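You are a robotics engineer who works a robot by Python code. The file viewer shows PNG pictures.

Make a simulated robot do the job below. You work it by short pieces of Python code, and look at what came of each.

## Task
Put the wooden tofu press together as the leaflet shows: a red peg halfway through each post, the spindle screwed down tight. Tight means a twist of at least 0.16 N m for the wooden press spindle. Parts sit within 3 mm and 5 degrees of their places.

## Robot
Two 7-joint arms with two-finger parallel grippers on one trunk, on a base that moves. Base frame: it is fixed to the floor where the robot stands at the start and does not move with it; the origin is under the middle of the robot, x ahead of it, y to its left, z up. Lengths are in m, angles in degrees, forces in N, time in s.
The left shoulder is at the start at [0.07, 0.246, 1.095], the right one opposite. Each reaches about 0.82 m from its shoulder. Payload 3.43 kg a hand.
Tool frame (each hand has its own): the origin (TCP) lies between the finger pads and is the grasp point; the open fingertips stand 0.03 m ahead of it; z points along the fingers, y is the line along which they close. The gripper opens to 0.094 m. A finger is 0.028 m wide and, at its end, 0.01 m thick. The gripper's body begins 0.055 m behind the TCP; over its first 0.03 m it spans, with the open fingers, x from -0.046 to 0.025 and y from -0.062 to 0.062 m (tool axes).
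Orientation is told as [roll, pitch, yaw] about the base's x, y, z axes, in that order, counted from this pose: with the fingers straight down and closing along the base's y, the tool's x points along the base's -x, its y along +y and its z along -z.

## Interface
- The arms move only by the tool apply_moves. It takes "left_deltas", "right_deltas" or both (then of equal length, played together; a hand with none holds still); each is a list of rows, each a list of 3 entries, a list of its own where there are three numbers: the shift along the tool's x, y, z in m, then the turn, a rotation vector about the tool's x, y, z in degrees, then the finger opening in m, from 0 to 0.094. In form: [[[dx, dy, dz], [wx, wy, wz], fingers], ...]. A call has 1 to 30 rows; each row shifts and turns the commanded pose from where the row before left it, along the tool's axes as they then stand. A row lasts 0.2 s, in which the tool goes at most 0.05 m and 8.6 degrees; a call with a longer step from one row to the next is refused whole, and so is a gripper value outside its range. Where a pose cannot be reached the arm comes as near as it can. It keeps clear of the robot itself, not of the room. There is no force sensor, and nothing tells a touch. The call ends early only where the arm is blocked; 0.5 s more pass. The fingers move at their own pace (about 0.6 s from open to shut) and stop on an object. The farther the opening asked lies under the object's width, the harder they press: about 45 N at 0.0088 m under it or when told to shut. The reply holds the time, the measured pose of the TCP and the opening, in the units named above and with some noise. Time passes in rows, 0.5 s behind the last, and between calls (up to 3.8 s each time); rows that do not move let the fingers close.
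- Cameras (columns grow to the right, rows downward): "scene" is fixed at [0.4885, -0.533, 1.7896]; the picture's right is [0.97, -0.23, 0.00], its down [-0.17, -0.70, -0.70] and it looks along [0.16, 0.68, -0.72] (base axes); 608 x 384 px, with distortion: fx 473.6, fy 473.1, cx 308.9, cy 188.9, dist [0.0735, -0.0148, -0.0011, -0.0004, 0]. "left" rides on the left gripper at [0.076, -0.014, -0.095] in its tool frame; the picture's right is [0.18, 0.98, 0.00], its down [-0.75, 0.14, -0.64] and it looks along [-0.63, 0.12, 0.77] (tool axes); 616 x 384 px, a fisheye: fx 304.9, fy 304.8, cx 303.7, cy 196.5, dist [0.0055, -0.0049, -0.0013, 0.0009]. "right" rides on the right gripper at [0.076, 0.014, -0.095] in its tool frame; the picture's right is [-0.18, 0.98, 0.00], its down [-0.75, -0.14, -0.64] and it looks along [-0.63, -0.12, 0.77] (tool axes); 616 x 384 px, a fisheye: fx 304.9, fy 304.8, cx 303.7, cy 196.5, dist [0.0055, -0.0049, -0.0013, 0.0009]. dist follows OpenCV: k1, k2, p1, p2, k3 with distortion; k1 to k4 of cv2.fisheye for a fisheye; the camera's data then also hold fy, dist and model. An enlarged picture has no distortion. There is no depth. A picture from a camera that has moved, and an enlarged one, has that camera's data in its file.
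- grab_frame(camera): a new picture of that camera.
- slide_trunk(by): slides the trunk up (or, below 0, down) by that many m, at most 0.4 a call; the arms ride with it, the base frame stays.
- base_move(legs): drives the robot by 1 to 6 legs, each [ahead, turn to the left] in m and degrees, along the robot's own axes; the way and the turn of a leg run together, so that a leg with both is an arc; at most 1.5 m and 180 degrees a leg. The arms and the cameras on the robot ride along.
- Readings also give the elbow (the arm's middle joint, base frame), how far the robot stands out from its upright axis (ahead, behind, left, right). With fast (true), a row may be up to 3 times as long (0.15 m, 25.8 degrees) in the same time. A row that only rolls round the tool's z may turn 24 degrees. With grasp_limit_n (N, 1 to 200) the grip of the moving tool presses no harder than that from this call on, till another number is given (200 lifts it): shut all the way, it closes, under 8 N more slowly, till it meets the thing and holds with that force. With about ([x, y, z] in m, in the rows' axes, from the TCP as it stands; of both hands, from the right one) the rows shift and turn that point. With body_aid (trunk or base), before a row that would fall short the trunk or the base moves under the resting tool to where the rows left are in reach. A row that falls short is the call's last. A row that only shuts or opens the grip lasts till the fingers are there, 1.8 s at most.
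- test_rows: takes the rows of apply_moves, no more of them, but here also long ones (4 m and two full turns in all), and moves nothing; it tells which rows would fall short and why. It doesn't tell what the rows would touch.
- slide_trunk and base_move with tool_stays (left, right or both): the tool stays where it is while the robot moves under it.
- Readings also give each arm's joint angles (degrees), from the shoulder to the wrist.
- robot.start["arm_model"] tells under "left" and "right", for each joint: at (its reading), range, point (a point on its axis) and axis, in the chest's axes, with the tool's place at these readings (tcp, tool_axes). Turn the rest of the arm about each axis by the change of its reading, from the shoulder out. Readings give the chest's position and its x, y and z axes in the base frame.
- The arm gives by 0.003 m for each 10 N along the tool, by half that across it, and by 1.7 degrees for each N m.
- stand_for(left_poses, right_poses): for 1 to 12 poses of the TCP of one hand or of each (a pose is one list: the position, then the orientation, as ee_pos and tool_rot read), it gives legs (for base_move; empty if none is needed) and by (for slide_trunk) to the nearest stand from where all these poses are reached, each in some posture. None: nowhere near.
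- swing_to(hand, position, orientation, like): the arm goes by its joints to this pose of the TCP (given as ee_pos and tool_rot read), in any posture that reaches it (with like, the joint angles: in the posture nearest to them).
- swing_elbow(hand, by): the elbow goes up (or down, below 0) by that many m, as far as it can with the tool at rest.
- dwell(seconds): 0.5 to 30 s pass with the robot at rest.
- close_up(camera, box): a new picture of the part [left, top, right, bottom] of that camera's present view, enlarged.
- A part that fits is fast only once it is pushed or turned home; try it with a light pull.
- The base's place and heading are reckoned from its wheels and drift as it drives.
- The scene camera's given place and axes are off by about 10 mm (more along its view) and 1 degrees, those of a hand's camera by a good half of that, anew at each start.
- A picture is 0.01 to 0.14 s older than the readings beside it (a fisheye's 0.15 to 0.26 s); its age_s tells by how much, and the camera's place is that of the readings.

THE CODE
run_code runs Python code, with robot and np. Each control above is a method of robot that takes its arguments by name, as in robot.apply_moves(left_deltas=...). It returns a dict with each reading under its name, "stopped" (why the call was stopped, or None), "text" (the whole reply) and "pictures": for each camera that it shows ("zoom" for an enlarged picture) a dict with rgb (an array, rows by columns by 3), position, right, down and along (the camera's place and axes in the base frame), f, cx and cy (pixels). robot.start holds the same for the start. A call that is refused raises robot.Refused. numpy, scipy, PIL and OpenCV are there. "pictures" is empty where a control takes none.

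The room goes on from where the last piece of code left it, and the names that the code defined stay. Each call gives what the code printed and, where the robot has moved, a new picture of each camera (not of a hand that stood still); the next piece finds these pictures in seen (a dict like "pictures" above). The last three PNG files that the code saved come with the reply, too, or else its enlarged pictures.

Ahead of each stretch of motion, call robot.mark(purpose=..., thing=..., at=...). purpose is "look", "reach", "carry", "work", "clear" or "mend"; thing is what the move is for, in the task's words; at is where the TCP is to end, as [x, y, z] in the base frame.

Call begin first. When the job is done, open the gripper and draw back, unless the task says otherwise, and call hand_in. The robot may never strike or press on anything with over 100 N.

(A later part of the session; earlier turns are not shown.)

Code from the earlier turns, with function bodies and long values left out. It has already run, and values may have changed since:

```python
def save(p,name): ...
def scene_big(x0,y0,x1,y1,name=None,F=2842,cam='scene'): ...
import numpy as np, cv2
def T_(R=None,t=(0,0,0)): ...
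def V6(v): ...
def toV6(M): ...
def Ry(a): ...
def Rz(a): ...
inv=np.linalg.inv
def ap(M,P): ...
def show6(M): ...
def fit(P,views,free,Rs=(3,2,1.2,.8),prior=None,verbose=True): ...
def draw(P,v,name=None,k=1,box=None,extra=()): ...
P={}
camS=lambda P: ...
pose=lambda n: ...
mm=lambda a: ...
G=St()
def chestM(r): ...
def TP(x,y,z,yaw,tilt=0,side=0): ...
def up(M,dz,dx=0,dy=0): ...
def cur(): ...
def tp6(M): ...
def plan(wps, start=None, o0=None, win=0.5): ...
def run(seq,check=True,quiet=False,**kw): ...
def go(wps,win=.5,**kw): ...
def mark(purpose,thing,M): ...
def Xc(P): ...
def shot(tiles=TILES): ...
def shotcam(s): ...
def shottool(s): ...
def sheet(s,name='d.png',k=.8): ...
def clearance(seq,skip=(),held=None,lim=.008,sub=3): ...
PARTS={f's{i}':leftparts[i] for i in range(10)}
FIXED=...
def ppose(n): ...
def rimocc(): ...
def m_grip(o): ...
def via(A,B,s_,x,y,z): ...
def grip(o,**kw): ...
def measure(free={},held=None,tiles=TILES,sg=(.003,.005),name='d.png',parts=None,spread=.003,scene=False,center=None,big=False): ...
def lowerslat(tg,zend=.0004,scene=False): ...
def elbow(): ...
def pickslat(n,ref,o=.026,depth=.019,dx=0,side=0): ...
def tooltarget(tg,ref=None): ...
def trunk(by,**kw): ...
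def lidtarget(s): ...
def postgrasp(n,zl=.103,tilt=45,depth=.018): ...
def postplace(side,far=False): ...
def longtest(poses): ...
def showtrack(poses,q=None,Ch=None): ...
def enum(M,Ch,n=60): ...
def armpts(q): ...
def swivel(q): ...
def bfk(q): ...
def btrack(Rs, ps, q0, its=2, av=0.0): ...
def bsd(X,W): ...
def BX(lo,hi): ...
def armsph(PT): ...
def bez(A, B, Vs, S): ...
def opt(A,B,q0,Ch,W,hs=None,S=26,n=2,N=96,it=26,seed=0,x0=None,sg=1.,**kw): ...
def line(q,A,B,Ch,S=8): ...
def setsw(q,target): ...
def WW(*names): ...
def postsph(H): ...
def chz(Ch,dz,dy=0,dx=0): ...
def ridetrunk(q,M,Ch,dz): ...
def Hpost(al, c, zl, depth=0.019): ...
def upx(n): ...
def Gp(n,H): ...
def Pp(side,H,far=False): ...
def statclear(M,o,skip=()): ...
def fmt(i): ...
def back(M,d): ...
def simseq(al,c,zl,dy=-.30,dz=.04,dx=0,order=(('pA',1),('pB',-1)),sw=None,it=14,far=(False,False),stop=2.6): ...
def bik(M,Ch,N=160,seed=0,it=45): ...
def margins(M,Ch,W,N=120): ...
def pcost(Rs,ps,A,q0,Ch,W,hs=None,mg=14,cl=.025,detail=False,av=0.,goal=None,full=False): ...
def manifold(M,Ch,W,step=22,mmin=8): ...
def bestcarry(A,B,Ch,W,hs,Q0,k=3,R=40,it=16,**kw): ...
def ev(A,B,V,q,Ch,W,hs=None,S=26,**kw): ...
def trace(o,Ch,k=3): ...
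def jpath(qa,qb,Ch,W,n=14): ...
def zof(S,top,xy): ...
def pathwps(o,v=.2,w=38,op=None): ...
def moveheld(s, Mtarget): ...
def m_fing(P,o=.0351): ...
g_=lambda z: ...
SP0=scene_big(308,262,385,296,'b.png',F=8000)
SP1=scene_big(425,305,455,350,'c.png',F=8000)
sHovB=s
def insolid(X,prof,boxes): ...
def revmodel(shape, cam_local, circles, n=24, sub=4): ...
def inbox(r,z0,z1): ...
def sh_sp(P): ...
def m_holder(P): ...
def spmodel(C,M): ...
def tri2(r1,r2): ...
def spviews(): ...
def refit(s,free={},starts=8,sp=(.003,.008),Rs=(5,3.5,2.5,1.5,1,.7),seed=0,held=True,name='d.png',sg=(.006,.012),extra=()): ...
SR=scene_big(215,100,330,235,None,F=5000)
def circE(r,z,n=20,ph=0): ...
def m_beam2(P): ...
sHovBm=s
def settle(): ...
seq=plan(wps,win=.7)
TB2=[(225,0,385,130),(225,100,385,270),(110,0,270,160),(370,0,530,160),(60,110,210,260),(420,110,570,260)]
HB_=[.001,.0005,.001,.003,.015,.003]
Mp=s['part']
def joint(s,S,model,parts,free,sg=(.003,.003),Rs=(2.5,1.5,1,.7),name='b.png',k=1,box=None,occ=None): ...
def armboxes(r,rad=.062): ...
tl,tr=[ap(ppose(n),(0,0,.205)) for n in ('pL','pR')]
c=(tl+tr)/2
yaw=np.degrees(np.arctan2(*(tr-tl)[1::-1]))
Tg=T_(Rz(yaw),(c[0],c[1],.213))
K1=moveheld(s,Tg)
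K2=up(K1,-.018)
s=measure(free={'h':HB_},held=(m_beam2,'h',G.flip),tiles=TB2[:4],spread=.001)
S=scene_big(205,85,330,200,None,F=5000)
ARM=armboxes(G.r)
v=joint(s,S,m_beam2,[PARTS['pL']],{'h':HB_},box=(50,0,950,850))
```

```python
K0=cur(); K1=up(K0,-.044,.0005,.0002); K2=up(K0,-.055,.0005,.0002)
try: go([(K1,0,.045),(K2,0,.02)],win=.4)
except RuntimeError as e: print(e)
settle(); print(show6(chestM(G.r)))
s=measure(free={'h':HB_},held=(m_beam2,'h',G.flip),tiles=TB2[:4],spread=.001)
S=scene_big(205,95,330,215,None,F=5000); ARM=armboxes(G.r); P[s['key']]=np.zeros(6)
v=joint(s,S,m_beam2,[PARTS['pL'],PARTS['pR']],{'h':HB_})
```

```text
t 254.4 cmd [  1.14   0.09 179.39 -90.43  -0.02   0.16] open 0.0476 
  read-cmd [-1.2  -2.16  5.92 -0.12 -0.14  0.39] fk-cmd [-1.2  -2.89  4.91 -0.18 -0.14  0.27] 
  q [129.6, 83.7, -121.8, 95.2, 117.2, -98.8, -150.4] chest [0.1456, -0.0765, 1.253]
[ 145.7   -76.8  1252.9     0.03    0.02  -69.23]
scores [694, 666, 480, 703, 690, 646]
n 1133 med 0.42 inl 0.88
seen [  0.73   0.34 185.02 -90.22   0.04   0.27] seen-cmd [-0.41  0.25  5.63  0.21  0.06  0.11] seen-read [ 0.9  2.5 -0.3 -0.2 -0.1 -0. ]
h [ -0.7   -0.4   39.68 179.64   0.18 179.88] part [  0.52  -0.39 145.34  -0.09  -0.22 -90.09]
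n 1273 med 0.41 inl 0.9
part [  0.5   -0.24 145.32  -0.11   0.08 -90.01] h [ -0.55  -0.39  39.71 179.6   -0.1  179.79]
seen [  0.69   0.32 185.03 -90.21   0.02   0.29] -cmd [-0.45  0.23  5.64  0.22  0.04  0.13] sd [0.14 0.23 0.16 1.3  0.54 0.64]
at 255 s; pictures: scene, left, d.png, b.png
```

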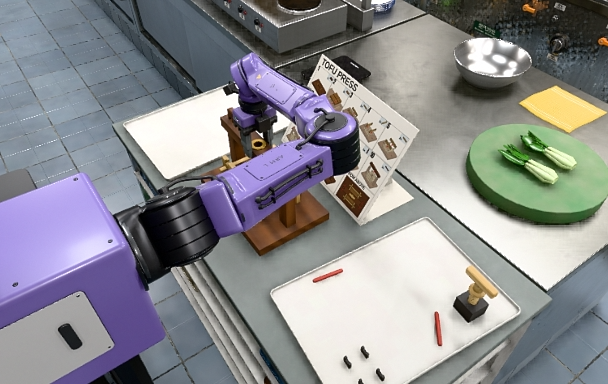

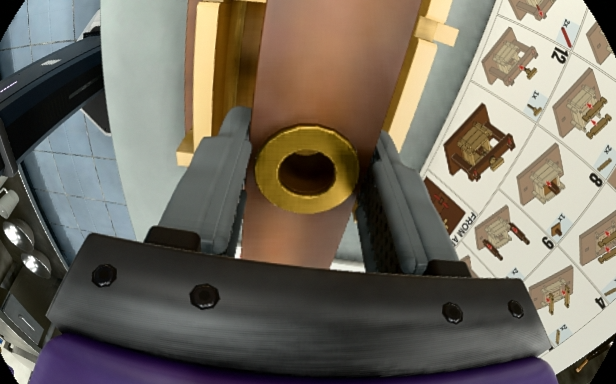

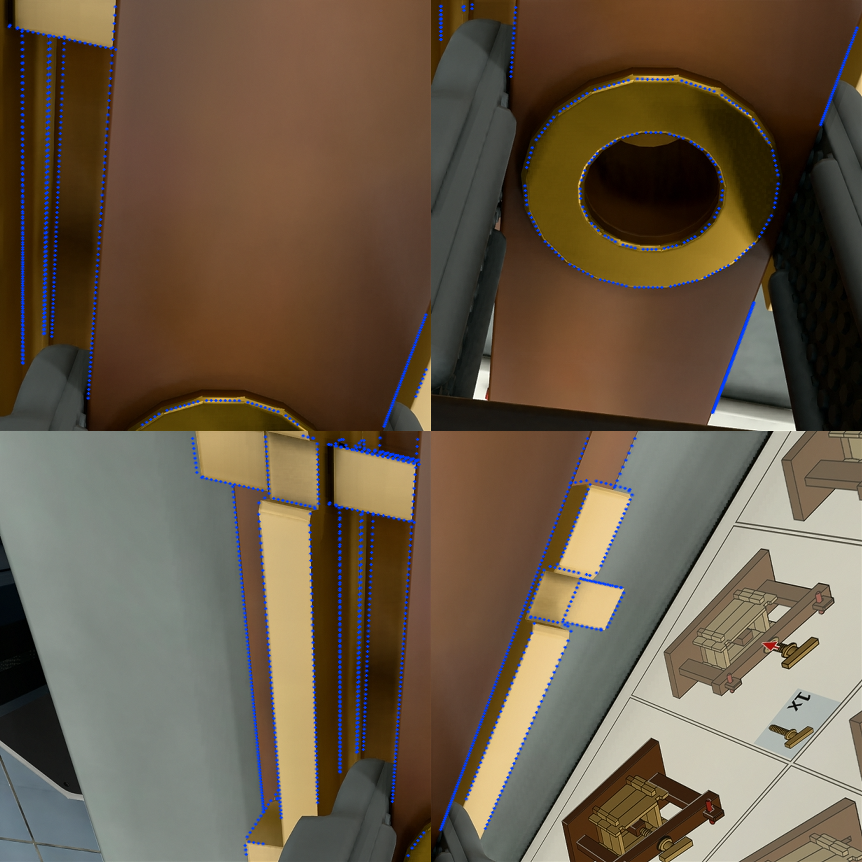

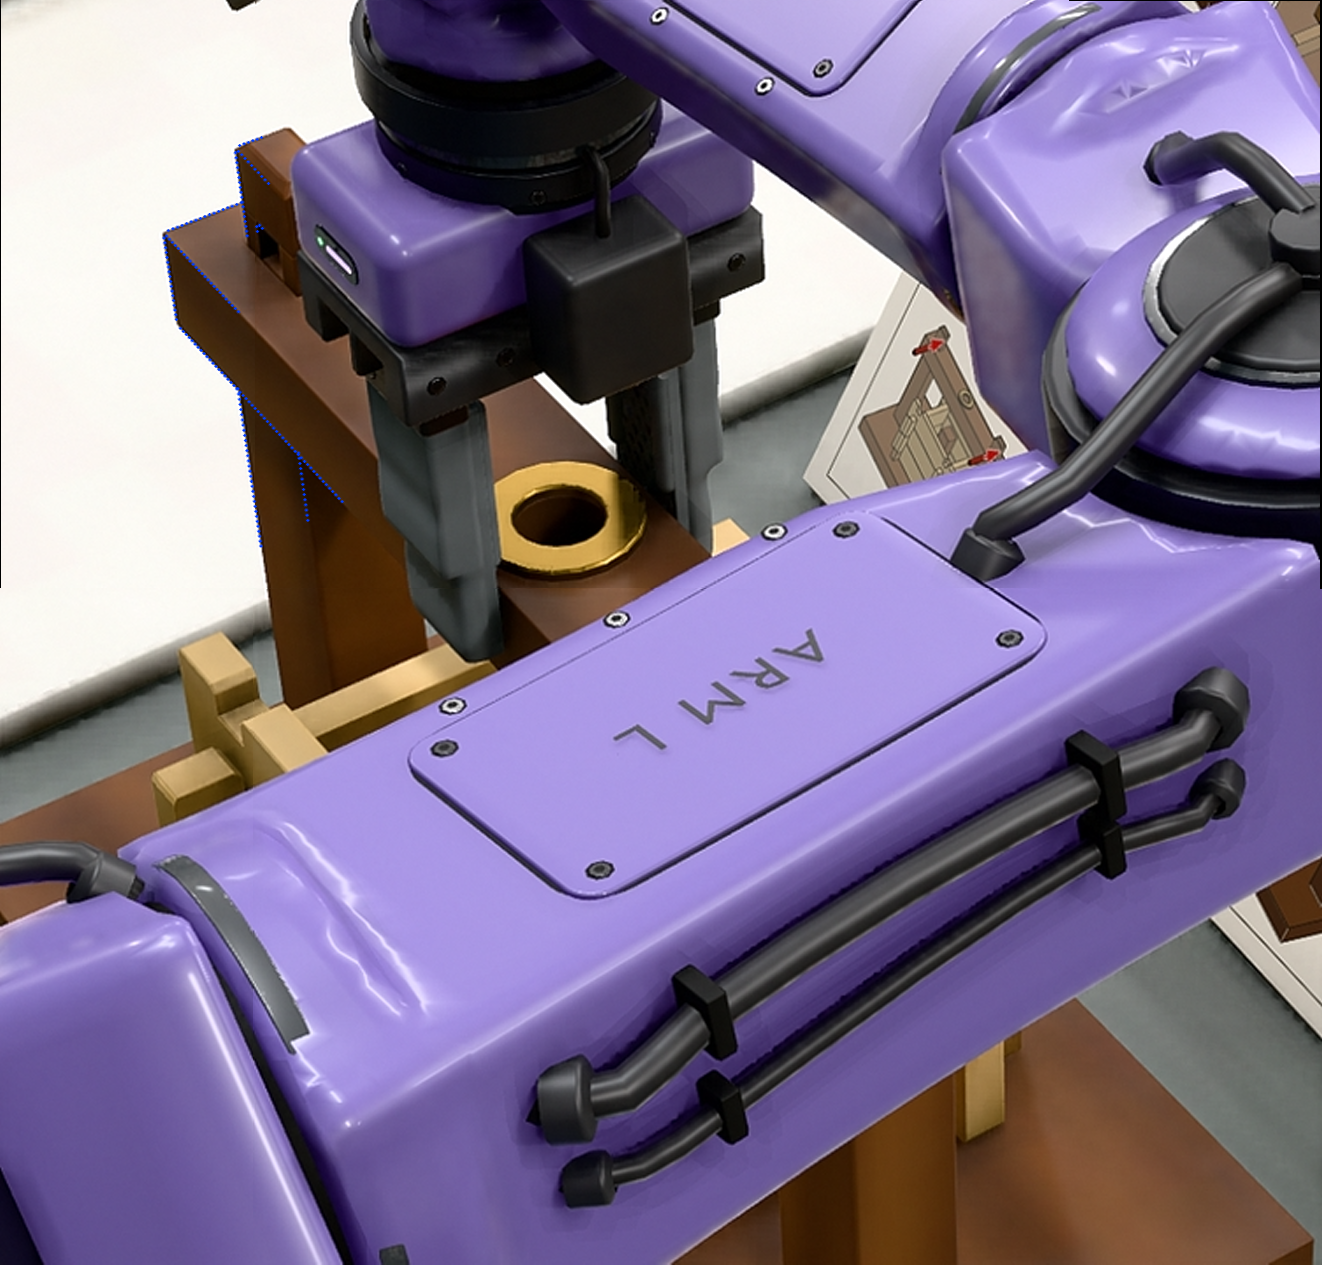

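```python
P['BM']=toV6(s['part']); PARTS['BM']=(m_beam2,pose('BM')); sBeam=s
def sh_peg(P):
    R,L,r,t=P['peg']; prof=[(0,-L/2),(r,-L/2),(R,-L/2+t),(R,L/2-t),(r,L/2),(0,L/2)]
    return prof,[],[],inbox(R,-L/2+t,L/2-t)
def pegmodel(C,M): return revmodel(sh_peg,ap(inv(M),C[:3,3]),[1,4],n=10)
def pegpose(n): return lambda P:T_(Rz(np.degrees(P[n][3]))@Ry(90),(P[n][0],P[n][1],P[n][2]+P['peg'][0]))
P['peg']=np.array([.005,.080,.0035,.0045])
P['g0']=np.array([-.0056,-.3129,-.025,np.radians(-11.4)]); P['g1']=np.array([.1112,-.5625,-.025,np.radians(48.9)])
def pv(p,cam,n,**kw): return dict(p=p,cam=cam,parts=[(pegmodel(cam(P),pegpose(n)(P)),pegpose(n))],**kw)
for k in range(2):
    vs=[pv(SP0,camS,'g0'),pv(SP1,camS,'g1'),pv(sHovBm['ps'][2],shotcam(sHovBm),'g0',step=3),pv(sHovB['ps'][0],shotcam(sHovB),'g1',step=3)]
    fit(P,vs[:3],{'peg':[.0005,.002,.001,.002],'g0':[.002,.002,.0003,.03],'g1':[.002,.002,.0003,.03]},Rs=(2,1.2,.7))
print(P['peg']*1000,P['g0']*[1000,1000,1000,57.3],P['g1']*[1000,1000,1000,57.3])
a=draw(P,vs[0],None,1.2,box=(450,560,1050,900)); b=draw(P,vs[1],None,1,box=(1250,400,1560,1016)); c=draw(P,vs[2],None,1)
save(np.hstack([np.vstack([a,np.zeros((616-a.shape[0],a.shape[1],3),np.uint8)]),b,c]),'a.png')
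```

```text
n 722 med 0.1 inl 1.0
n 720 med 0.11 inl 1.0
[ 4.8655 79.6264  3.5524  4.0704] [  -5.6773 -312.5982  -25.2989  -10.8064] [ 110.7049 -562.6965  -24.9844   49.2257]
at 255 s; pictures: a.png
```

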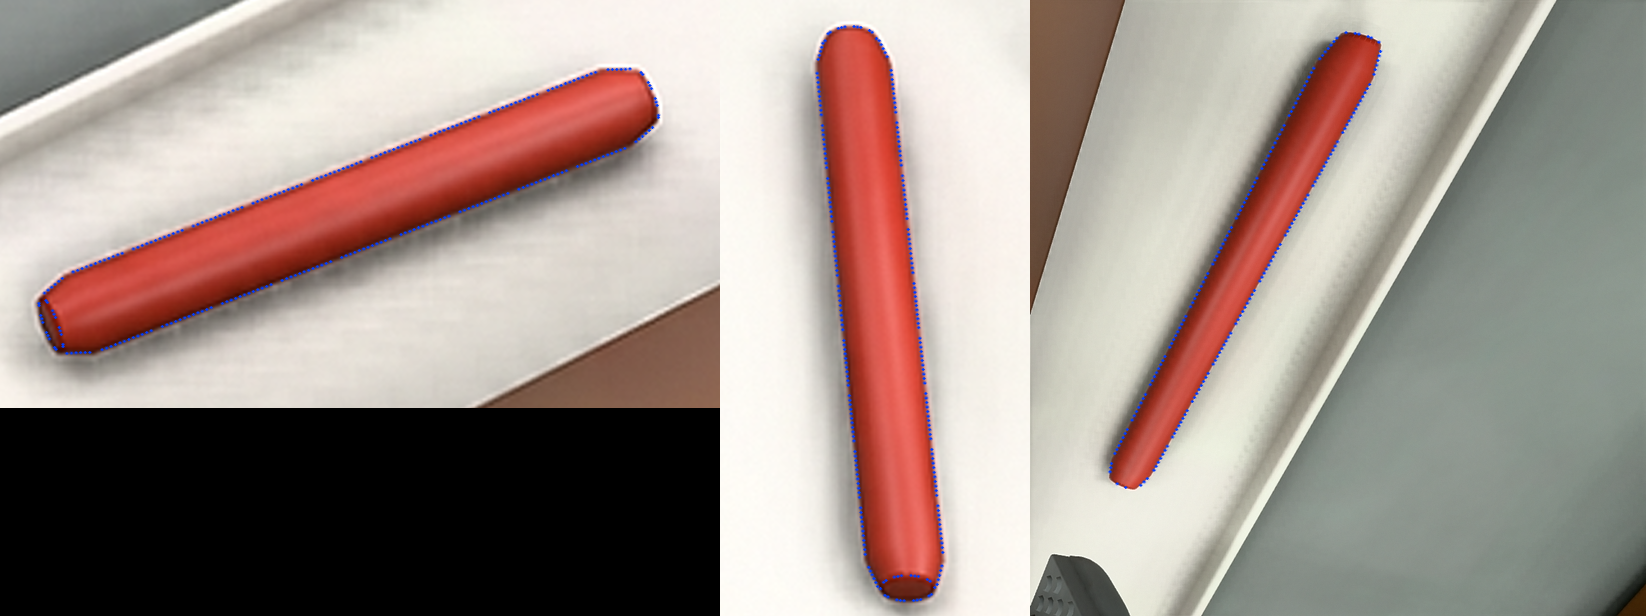

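```python
def peggrasp(n,off=-.0375,gap=.0008):
    x,y,z,a=P[n]; return TP(x+off*np.cos(a),y+off*np.sin(a),z+gap+.030,np.degrees(a))
g0=peggrasp('g0'); hov=up(g0,.03); print(tp6(g0),statclear(g0,.022))
qn=np.array(G.r['left_joint angles']); ChN=G.ST@chestM(G.r)
N0=up(cur(),.0048); A=up(N0,.048)
wps=[(A,.066,.12),(via(A,hov,.35,-.075,-.10,.245),.04,.22,38),(via(A,hov,.7,-.07,-.245,.17),.022,.24,38),(via(A,hov,.97,-.045,-.3,.07),.022,.22,38),(hov,.022,.12)]
seq=plan(wps,start=N0,o0=.066,win=.6)
K0=G.K.copy(); G.hw=0; G.K=inv(G.ST)@N0; clearance(seq,lim=.03); G.K=K0
ins=lambda sd,x:TP(x-.0375,sd*.128,.181+.0258,0)
print(longtest([N0]+[a[0] for a in seq]+[g0,TP(-.1,-.25,.15,-5),TP(-.1,-.1,.22,0),ins(1,-.06),ins(1,0)]))
print(fmt(pcost(np.array([[a[0][:3,:3] for a in seq]]),np.array([[a[0][:3,3] for a in seq]]),N0,qn,ChN,WW('L','R','beam'),None,detail=True,av=.15)[0]))
```

```text
[ -42.51 -305.57    5.5   -10.81   -0.      0.  ] {'table': np.float64(0.3), 'rimR': np.float64(-2.0)}
rows 17 clear {('grip', 'BM'): (8.4, 0), ('grip', 'pR'): (30.0, 6), ('grip', 'rimR'): (22.3, 16)}
left hand would fall short: row 20 (row 20: joint 4 at its end (1 is at the shoulder); short by 0.021 m and 1.0 degrees; another posture of the arm reaches the last pose; with body_aid the robot looks for a place from which the rows are in reach)
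c=2.38 len=0.46 rot=80.0 dq=157.0 m=[41, 57, 22, 11, 45, 59, 22] E=0.0 arm=97.0 hand=16.0 self=141.0 q=[118, 43, -63, 128, 116, -48, -81] j6=48.0
at 255 s; pictures: scene
```

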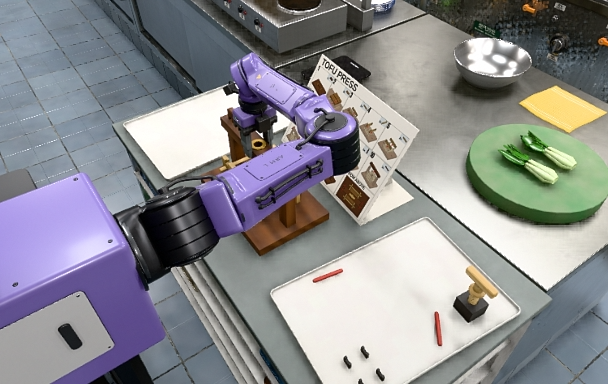

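```python
Mr,Br=FIXED['rimR']; print(show6(Mr),(Br*1000).round(1).tolist())
ends=[ap(pegpose('g0')(P),(0,0,z)) for z in (-.04,-.0235,.0235,.04)]; print([mm(ap(inv(Mr),e)) for e in ends])
def m_marks(P):
    E=[]
    for y in (.150,.155,.160,.165,.170):
        E.append(((-.14,y,-.025),(-.11,y,-.025))); E.append(((-.10,y,-.017),(-.07,y,-.017)))
    return np.array(E),np.array([[(0,0,-1),(.001,.001,-.99)]])
a=draw(P,dict(p=SP0,cam=camS,parts=[(m_marks,lambda P:Mr)]),None,1.3,box=(150,450,1000,950))
sg_=G.shots[[i for i,x in enumerate(G.shots) if x is sHovBm][0]]
b=draw(P,dict(p=sg_['ps'][2],cam=shotcam(sg_),parts=[(m_marks,lambda P:Mr)]),None,650/616)
save(np.hstack([a[:650],b[:650]]),'a.png')
```

```text
[  74.  -456.     0.     0.     0.    -5.2] [[[-245.0, -166.0, -30.0], [245.0, -161.0, -17.0]], [[-245.0, 161.0, -30.0], [245.0, 166.0, -17.0]], [[-245.0, -166.0, -30.0], [-240.0, 166.0, -17.0]], [[240.0, -166.0, -30.0], [245.0, 166.0, -17.0]]]
[array([-132.2,  139.5,  -20.4]), array([-115.7,  137.9,  -20.4]), array([-69. , 133.3, -20.4]), array([-52.5, 131.7, -20.4])]
at 255 s; pictures: a.png
```

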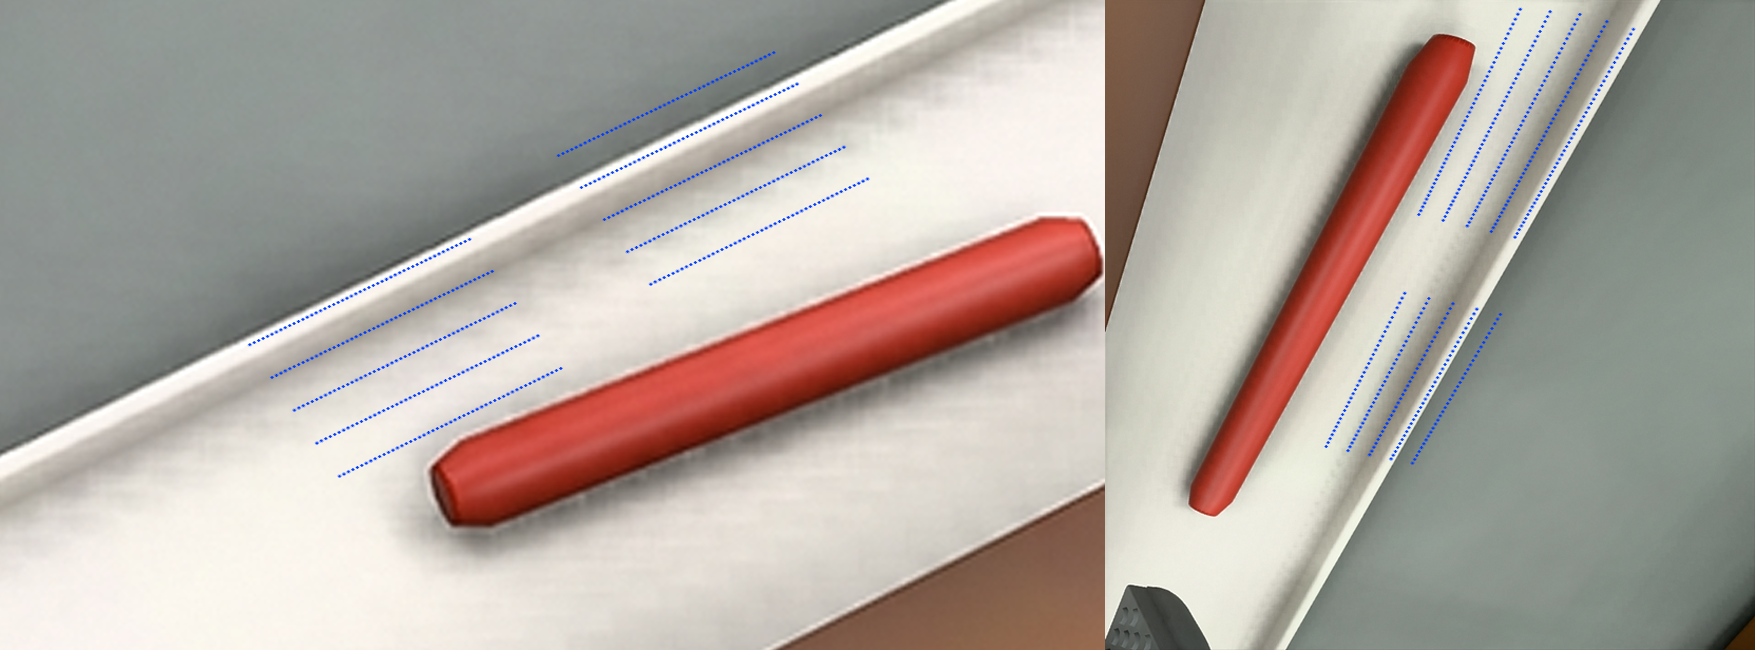

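```python
Br2=Br.copy(); Br2[1,0,1]=.1615; FIXED['rimR']=(Mr,Br2)
g0=peggrasp('g0')@T_(None,(0,-.0008,0)); hov=up(g0,.022); print(tp6(g0),statclear(g0,.017))
wps=[(A,.066,.12),(via(A,hov,.35,-.065,-.10,.255),.04,.22,38),(via(A,hov,.7,-.045,-.245,.175),.017,.24,38),(via(A,hov,.97,-.042,-.302,.07),.017,.22,38),(hov,.017,.12)]
seq=plan(wps,start=N0,o0=.066,win=.6)
K0=G.K.copy(); G.K=inv(G.ST)@N0; clearance(seq,lim=.03); G.K=K0
t=longtest([N0]+[a[0] for a in seq]+[g0,TP(-.035,-.29,.12,-8),TP(-.04,-.215,.25,-4),TP(-.075,-.06,.25,0),ins(1,-.06),ins(1,0)]); print(t); assert 'every row' in t
mark('clear','beam',A)
run([(N0,0),(N0,0)],quiet=True); grip(.066); G.hw=0
mark('reach','red peg',g0)
run(seq); settle(); print(elbow())
SB=scene_big(205,95,330,235,None,F=5000)
v=dict(p=SB,cam=camS,parts=[PARTS[n] for n in PARTS]); save(draw(P,v,None,1),'b.png')
```

```text
[ -42.66 -306.35    5.5   -10.81   -0.      0.  ] {'table': np.float64(0.3), 'rimR': np.float64(1.8)}
rows 18 clear {('grip', 'BM'): (8.4, 0), ('grip', 'pR'): (25.4, 8), ('grip', 'rimR'): (14.4, 17), ('grip', 'table'): (22.3, 17)}
every row is in reach
grip 0.0657 None t 256.1
t 260.2 cmd [ -42.66 -306.35   27.5   -10.81   -0.      0.  ] open 0.0168 
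  read-cmd [-2.8  -0.73  0.61  0.31  0.04  0.06] fk-cmd [-0.61 -2.68 -0.17  0.2   0.02  0.12] 
  q [114.2, 42.7, -59.9, 127.3, 118.6, -49.2, -80.3] chest [0.1467, -0.076, 1.2539]
[-100.5 -525.4  470.2]
at 261 s; pictures: scene, left, b.png
```

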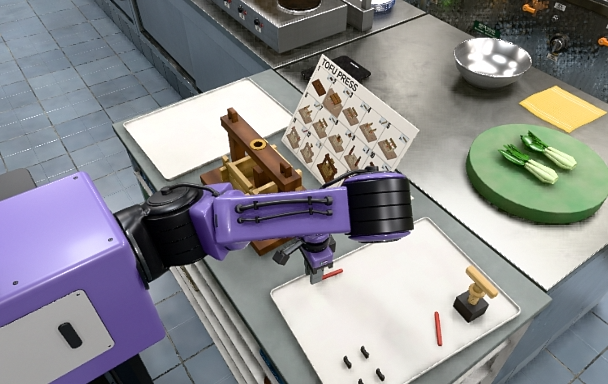

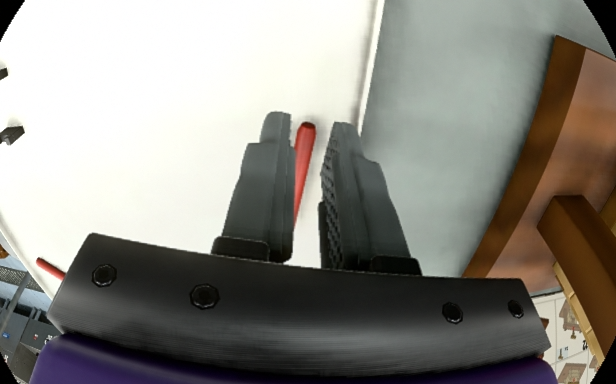

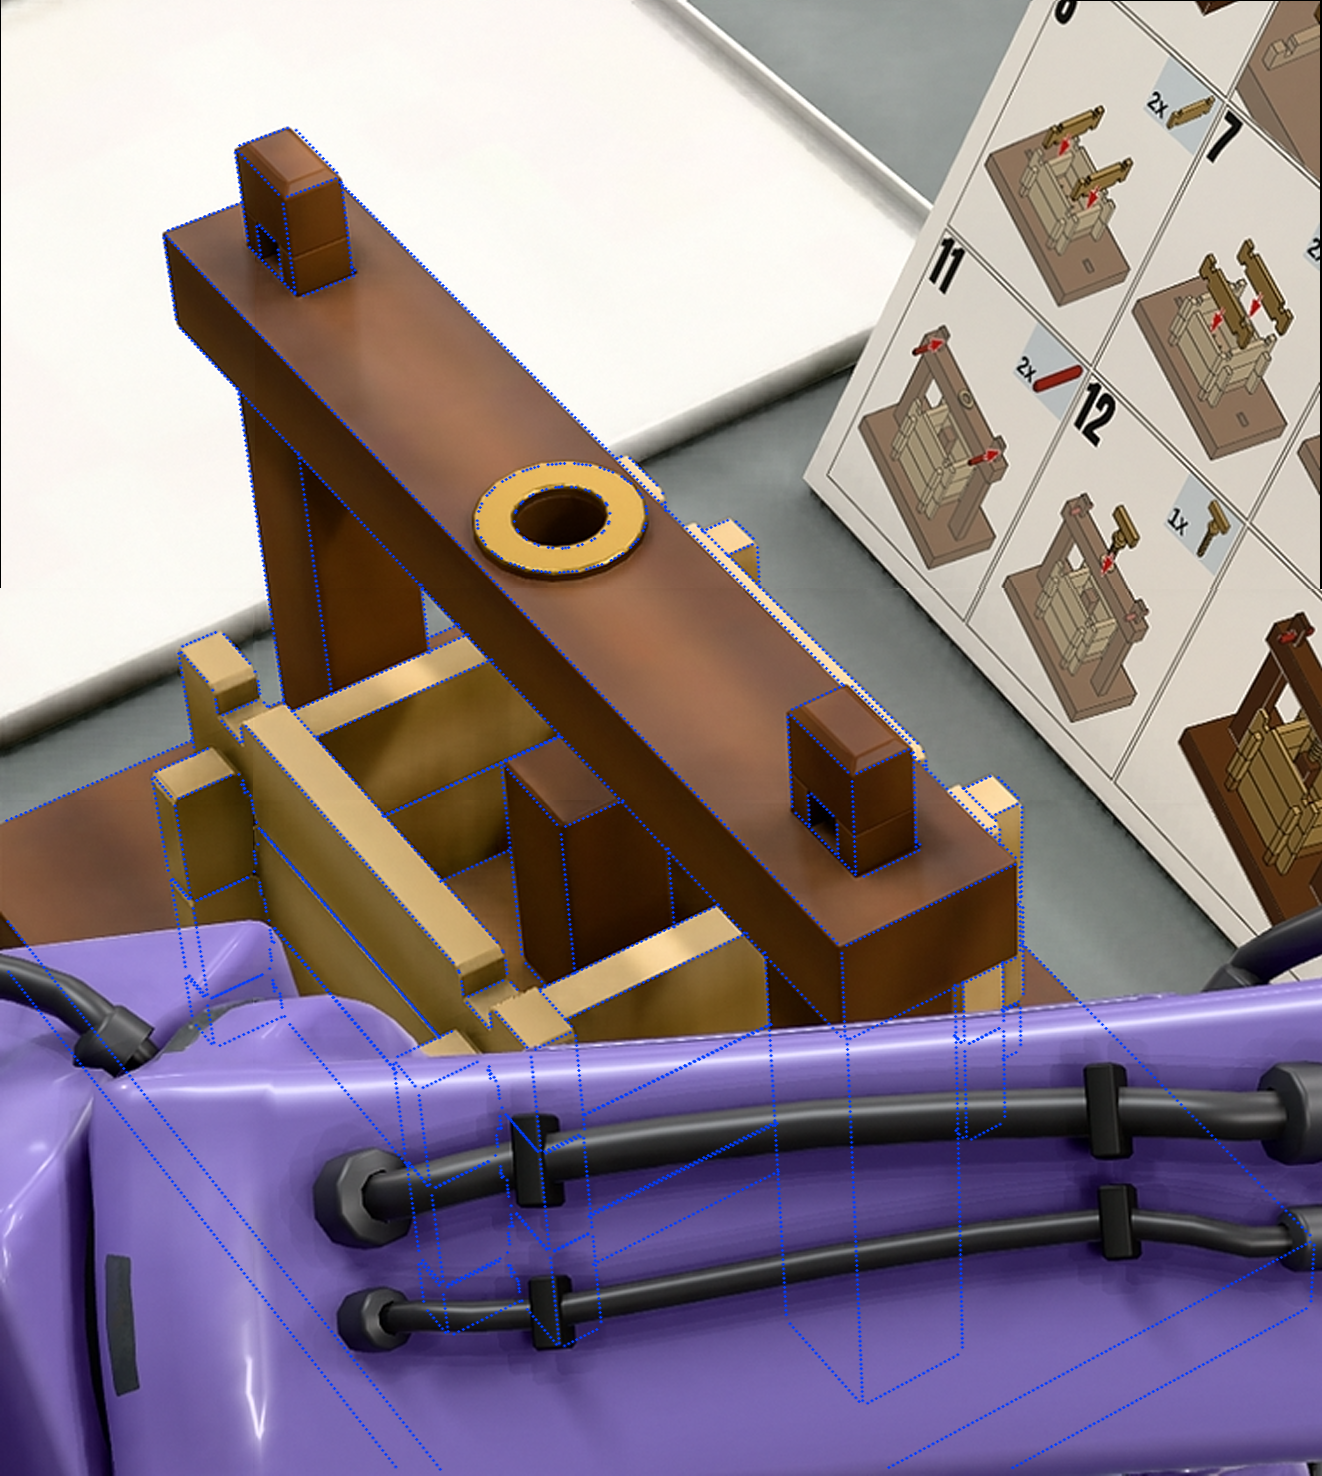

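```python
def m_grip2(o):
    B=[]
    for sg in (1,-1):
        for x,y0,y1,z0,z1 in ((.0148,-.0005,.012,0,.031),(.016,-.0005,.0185,-.056,.003),(.0145,-.003,.001,-.04,.004),(.019,-.002,.024,-.06,-.045)):
            a,b=sorted((sg*(o/2+y0),sg*(o/2+y1))); B.append(((-x,a,z0),(x,b,z1)))
    return np.array(B+[((-.046,-.064,-.085),(.0265,.064,-.0535)),((-.046,-.05,-.25),(.03,.05,-.08))])
def meas2(tiles,extra=lambda s:[],held=None,free={},names=None,sg=(.003,.003),Rs=(3,2,1.2,.8),name='d.png',scene=None,sparts=(),E=None):
    s=shot(tiles); cam=shotcam(s); k=s['key']; E=G.E if E is None else E
    P[k]=toV6(inv(s['C0'])@E@cur()@Xc(P)); tool=lambda P:cam(P)@inv(Xc(P)); hp=lambda P:tool(P)@V6(P['h'])@G.flip
    oc=lambda P:[(tool(P),m_grip2(s['o']))]+rimocc()
    for it in range(2):
        parts=[PARTS[n] for n in (names or PARTS)]+extra(cam(P))+([(held(cam(P),hp(P)),hp)] if held else [])
        s['views']=[dict(p=p,cam=cam,parts=parts,occ=oc,step=7) for p in s['ps']]; vs=list(s['views'])
        if scene is not None:
            ARM=armboxes(G.r); s['vs']=dict(p=scene,cam=camS,parts=list(sparts)+([(held(camS(P),hp(P)),hp)] if held else []),occ=lambda P:[(tool(P),m_grip2(s['o']))]+ARM,step=4); vs.append(s['vs'])
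        if it==0: pr={n:P[n].copy() for n in free}
        sd,O=fit(P,vs,{k:[sg[0]]*3+[sg[1]]*3,**free},Rs=Rs if it==0 else Rs[-2:],prior={k:np.zeros(6),**pr},verbose=it==1)
    Mt=shottool(s); G.E=Mt@inv(cur())
    if held: s['H']=V6(P['h']); s['part']=hp(P); print('h',show6(s['H']),'sd',(sd['h']*1000).round(2) if 'h' in sd else '')
    print('seen',tp6(Mt),'-cmd',(tp6(Mt)-tp6(cur())).round(2),'sd',(sd[k]*1000).round(2)); sheet(s,name,.7); return s
TPg=[(265,90,355,180),(265,160,355,250),(480,20,616,160),(440,150,600,300),(0,210,110,320),(330,0,460,130)]
pegs=lambda ns:(lambda C:[(pegmodel(C,pegpose(n)(P)),pegpose(n)) for n in ns])
G.E=np.eye(4)
s=meas2(TPg,extra=pegs(['g0','g1']))
crop_=scene_big(272,160,302,186,'a.png',F=10000)
```

```text
n 522 med 0.36 inl 0.83
seen [ -44.1  -306.34   29.33  -10.81   -0.08    0.2 ] -cmd [-1.44  0.01  1.83  0.   -0.08  0.2 ] sd [0.16 0.2  0.18 0.9  1.01 0.68]
at 261 s; pictures: d.png
```

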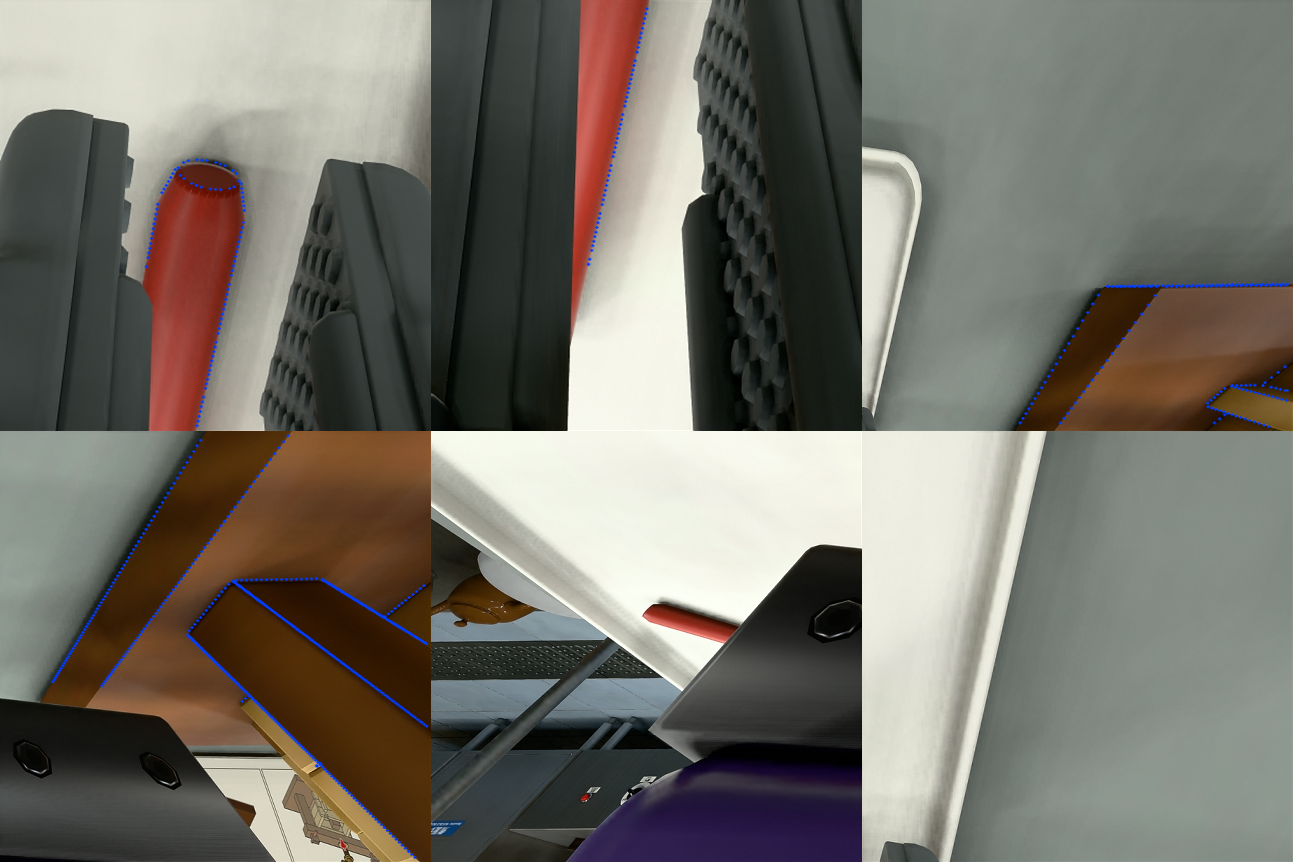

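```python
S=scene_big(303,262,348,290,None,F=10000); Mt=shottool(s)
fing=lambda o:(lambda P:m_fing(P,o))
v=dict(p=S,cam=camS,parts=[(fing(.0168),lambda P:Mt),(pegmodel(camS(P),pegpose('g0')(P)),pegpose('g0'))])
im=draw(P,v,None,1); print(im.shape); save(im[:1200,:1500],'a.png')
```

```text
(1347, 2134, 3)
at 261 s; pictures: a.png
```

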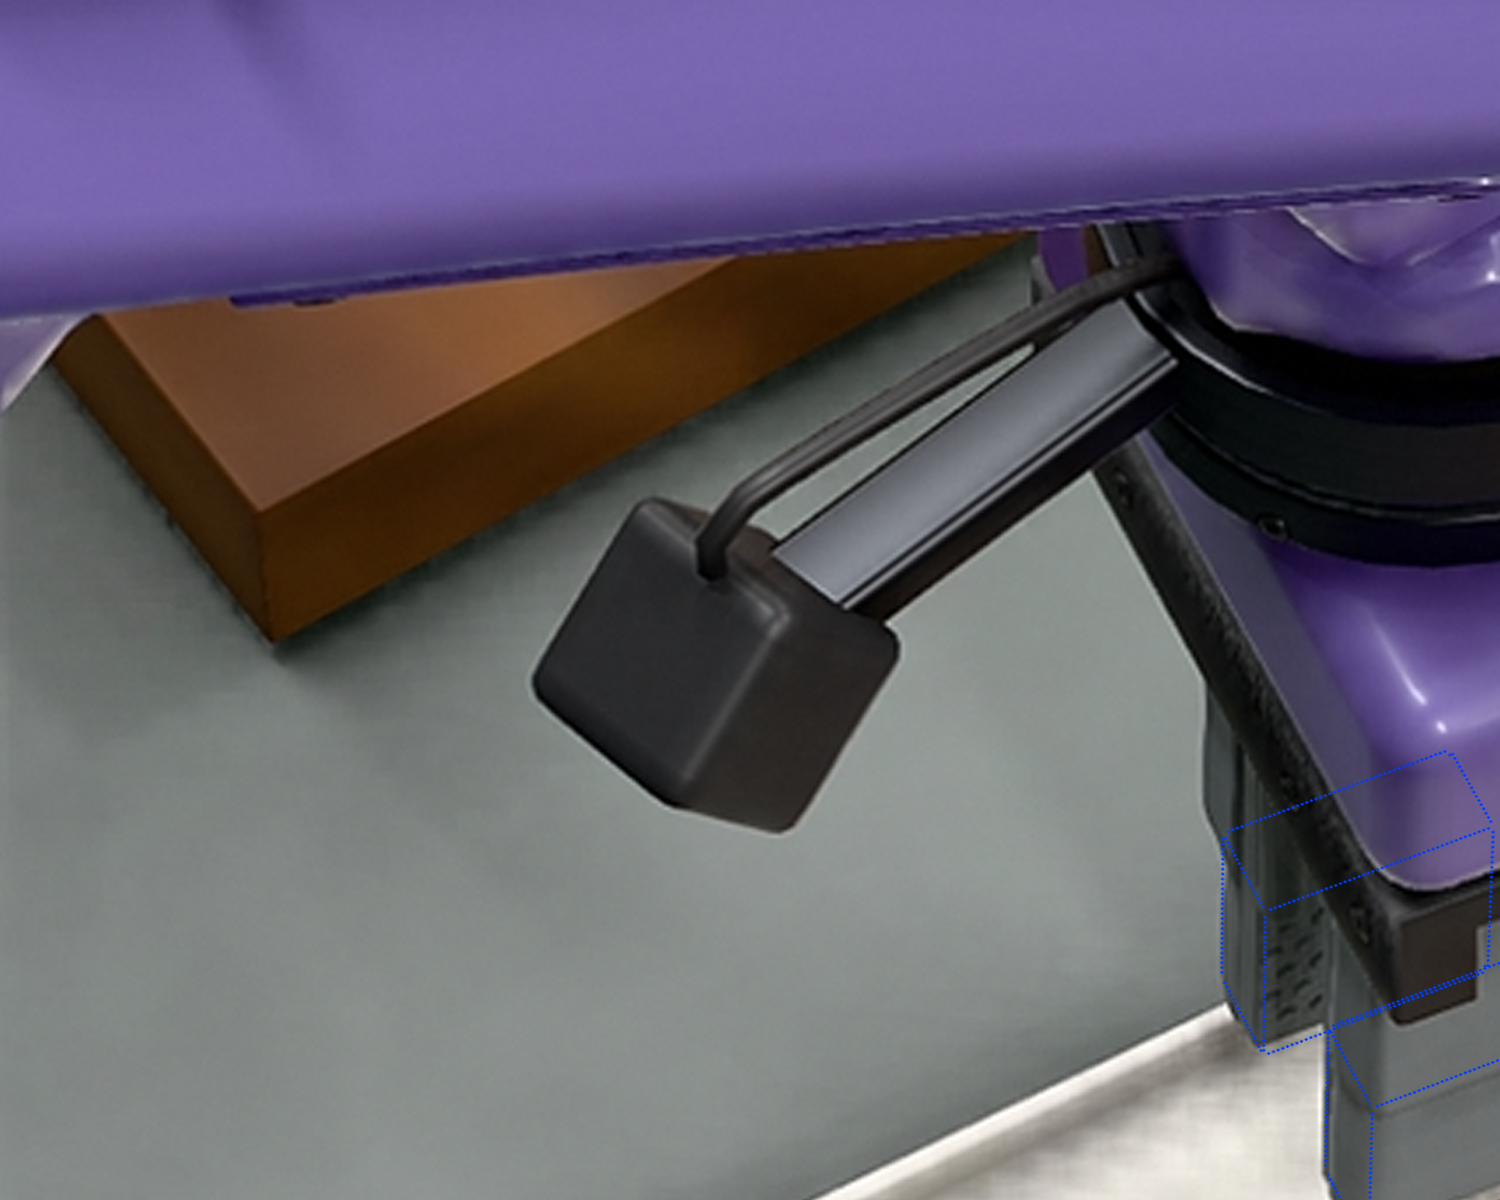

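```python
save(draw(P,v,None,1.5,box=(1150,850,2000,1347)),'a.png')
```

```text
at 261 s; pictures: a.png
```

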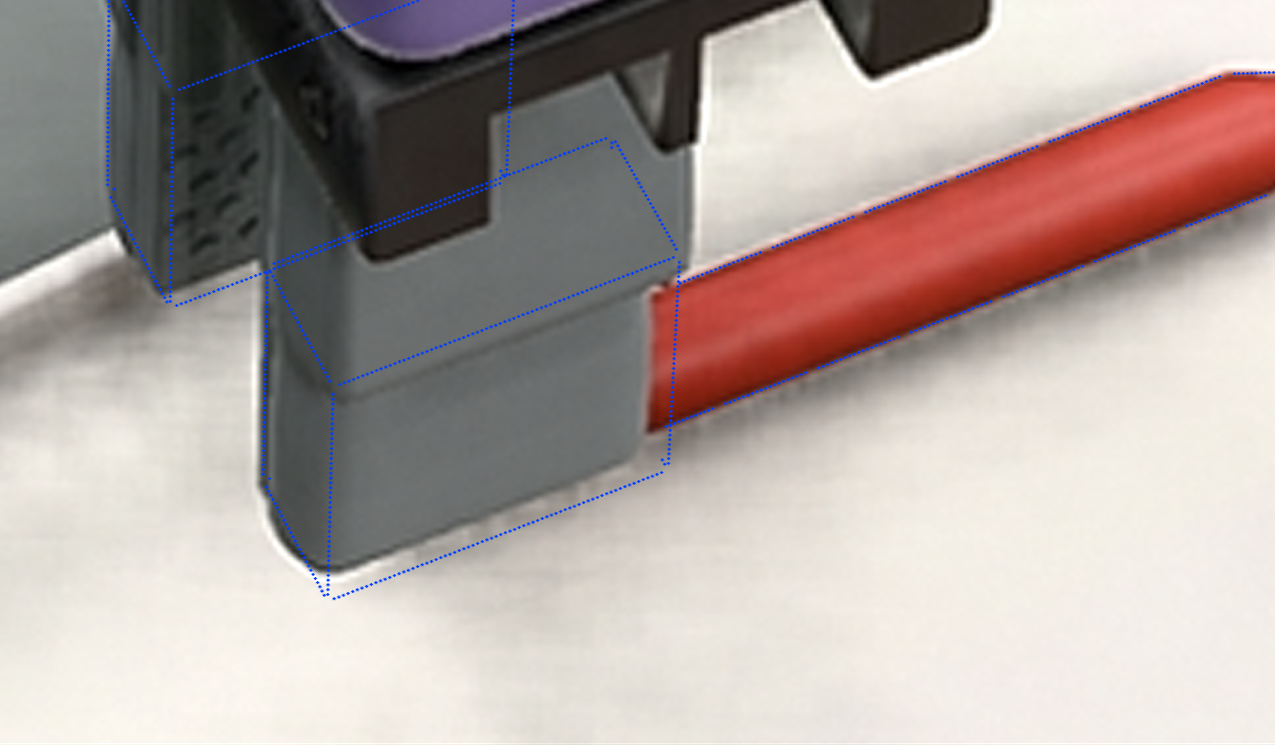

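```python
g0=peggrasp('g0',gap=.0002)@T_(None,(0,-.0008,0)); d=g0[:3,3]-Mt[:3,3]; print(mm(d))
tg=up(cur(),d[2],d[0],d[1]); go([(up(tg,.010),.017,.04),(tg,.017,.025)],win=.3); settle(); print(show6(chestM(G.r)))
s=meas2(TPg,extra=pegs(['g0'])); Mt=shottool(s)
S=scene_big(303,262,348,290,None,F=10000)
v=dict(p=S,cam=camS,parts=[(fing(.0168),lambda P:Mt),(pegmodel(camS(P),pegpose('g0')(P)),pegpose('g0'))])
save(draw(P,v,None,1.5,box=(1150,850,2000,1347)),'a.png'); print('peg in tool',show6(inv(Mt)@pegpose('g0')(P)))
```

```text
[  1.4  -0.  -24.4]
t 262.2 cmd [ -41.22 -306.37    3.07  -10.81   -0.      0.  ] open 0.0168 
  read-cmd [-2.35 -1.09  0.14  0.31  0.04 -0.04] fk-cmd [-0.5  -2.19 -0.54  0.18  0.1  -0.03] 
  q [111.7, 46.6, -55.3, 123.8, 120.6, -46.5, -83.4] chest [0.1467, -0.076, 1.2539]
[ 146.7   -76.1  1253.9    -0.      0.01  -69.23]
n 466 med 0.39 inl 0.91
seen [ -42.07 -305.38    4.65  -10.84   -0.09    0.22] -cmd [-0.85  0.99  1.58 -0.03 -0.09  0.22] sd [0.19 0.19 0.23 1.06 1.45 0.69]
peg in tool [ -37.14   -0.34   25.02  111.88  -89.77 -111.91]
at 263 s; pictures: scene, left, d.png, a.png
```

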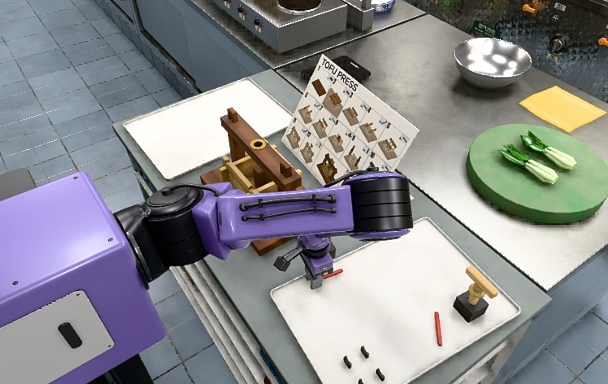

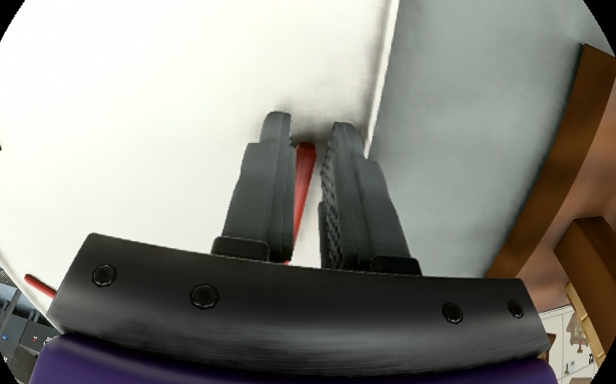

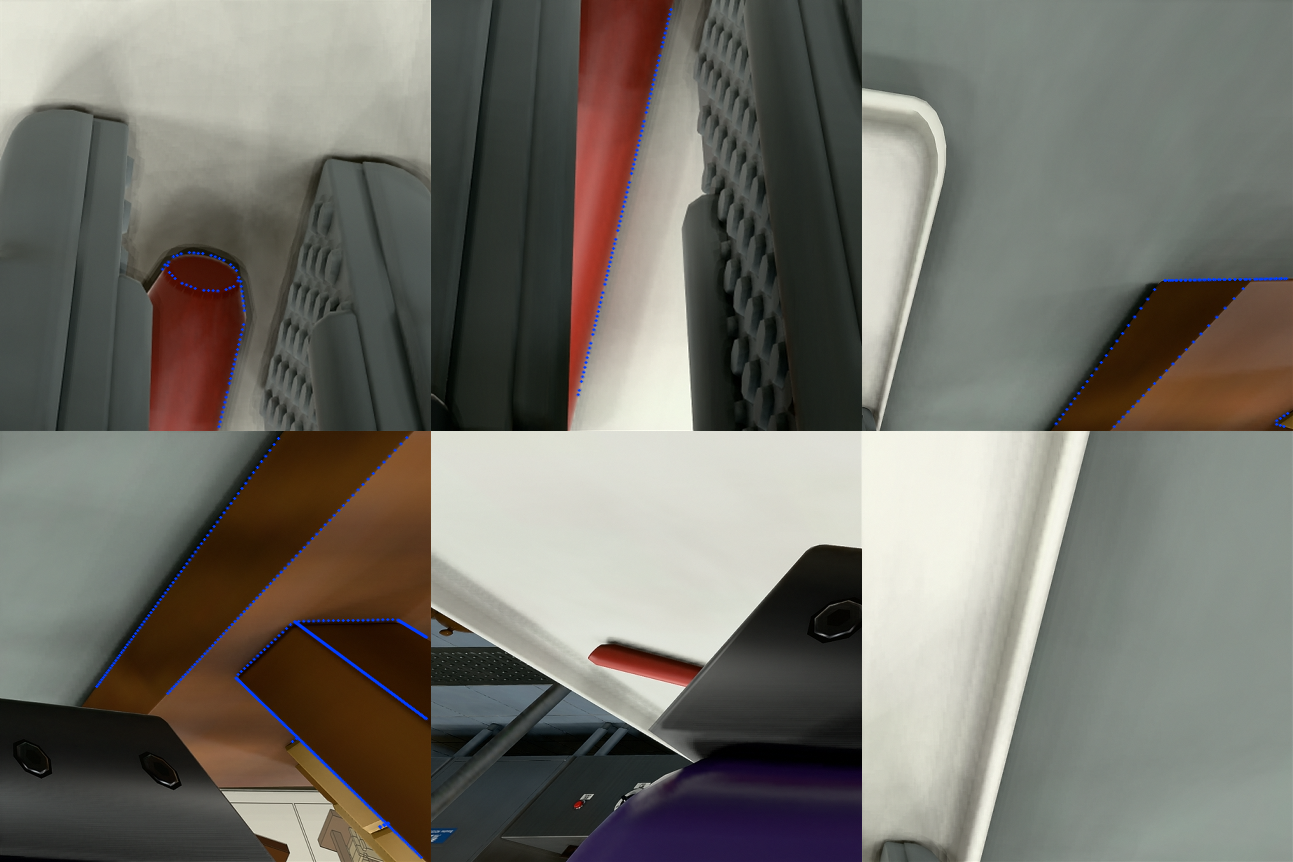

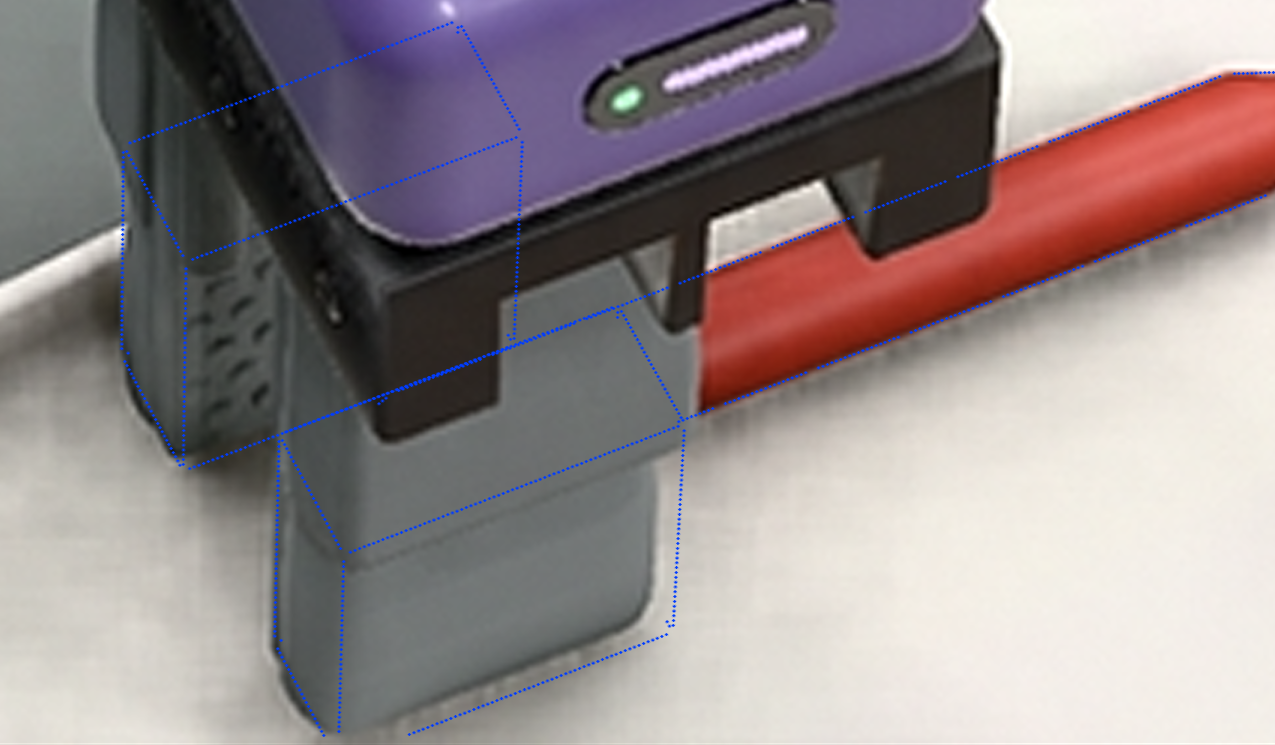

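```python
Hpre=inv(Mt)@pegpose('g0')(P)
grip(.005); settle()
P['h']=np.zeros(6); P['h'][:3]=[Hpre[0,3],0,Hpre[2,3]]; G.flip=T_(Ry(-90))
S=scene_big(310,262,348,290,None,F=8000)
HPg=[.001,.0003,.0007,0,.01,.01]
s=meas2(TPg[:4],held=pegmodel,free={'h':HPg},scene=S)
print(G.r['left_opening'], 'peg',mm(ap(s['part'],(0,0,-.04))),mm(ap(s['part'],(0,0,.04))))
save(draw(P,s['vs'],None,1),'a.png')
```

```text
grip 0.0088 None t 263.7
n 354 med 0.37 inl 0.89
h [-37.2   -0.07  25.06   0.    -0.01  -0.15] sd [0.41 0.25 0.65 0.   9.7  7.01]
seen [ -41.78 -305.8     5.05  -10.8    -0.07    0.14] -cmd [-0.56  0.57  1.98  0.01 -0.07  0.14] sd [0.23 0.42 0.29 1.27 1.62 1.8 ]
0.0087 peg [ -44.6 -305.4  -20. ] [  34.  -320.2  -20.1]
at 264 s; pictures: scene, left, d.png, a.png
```

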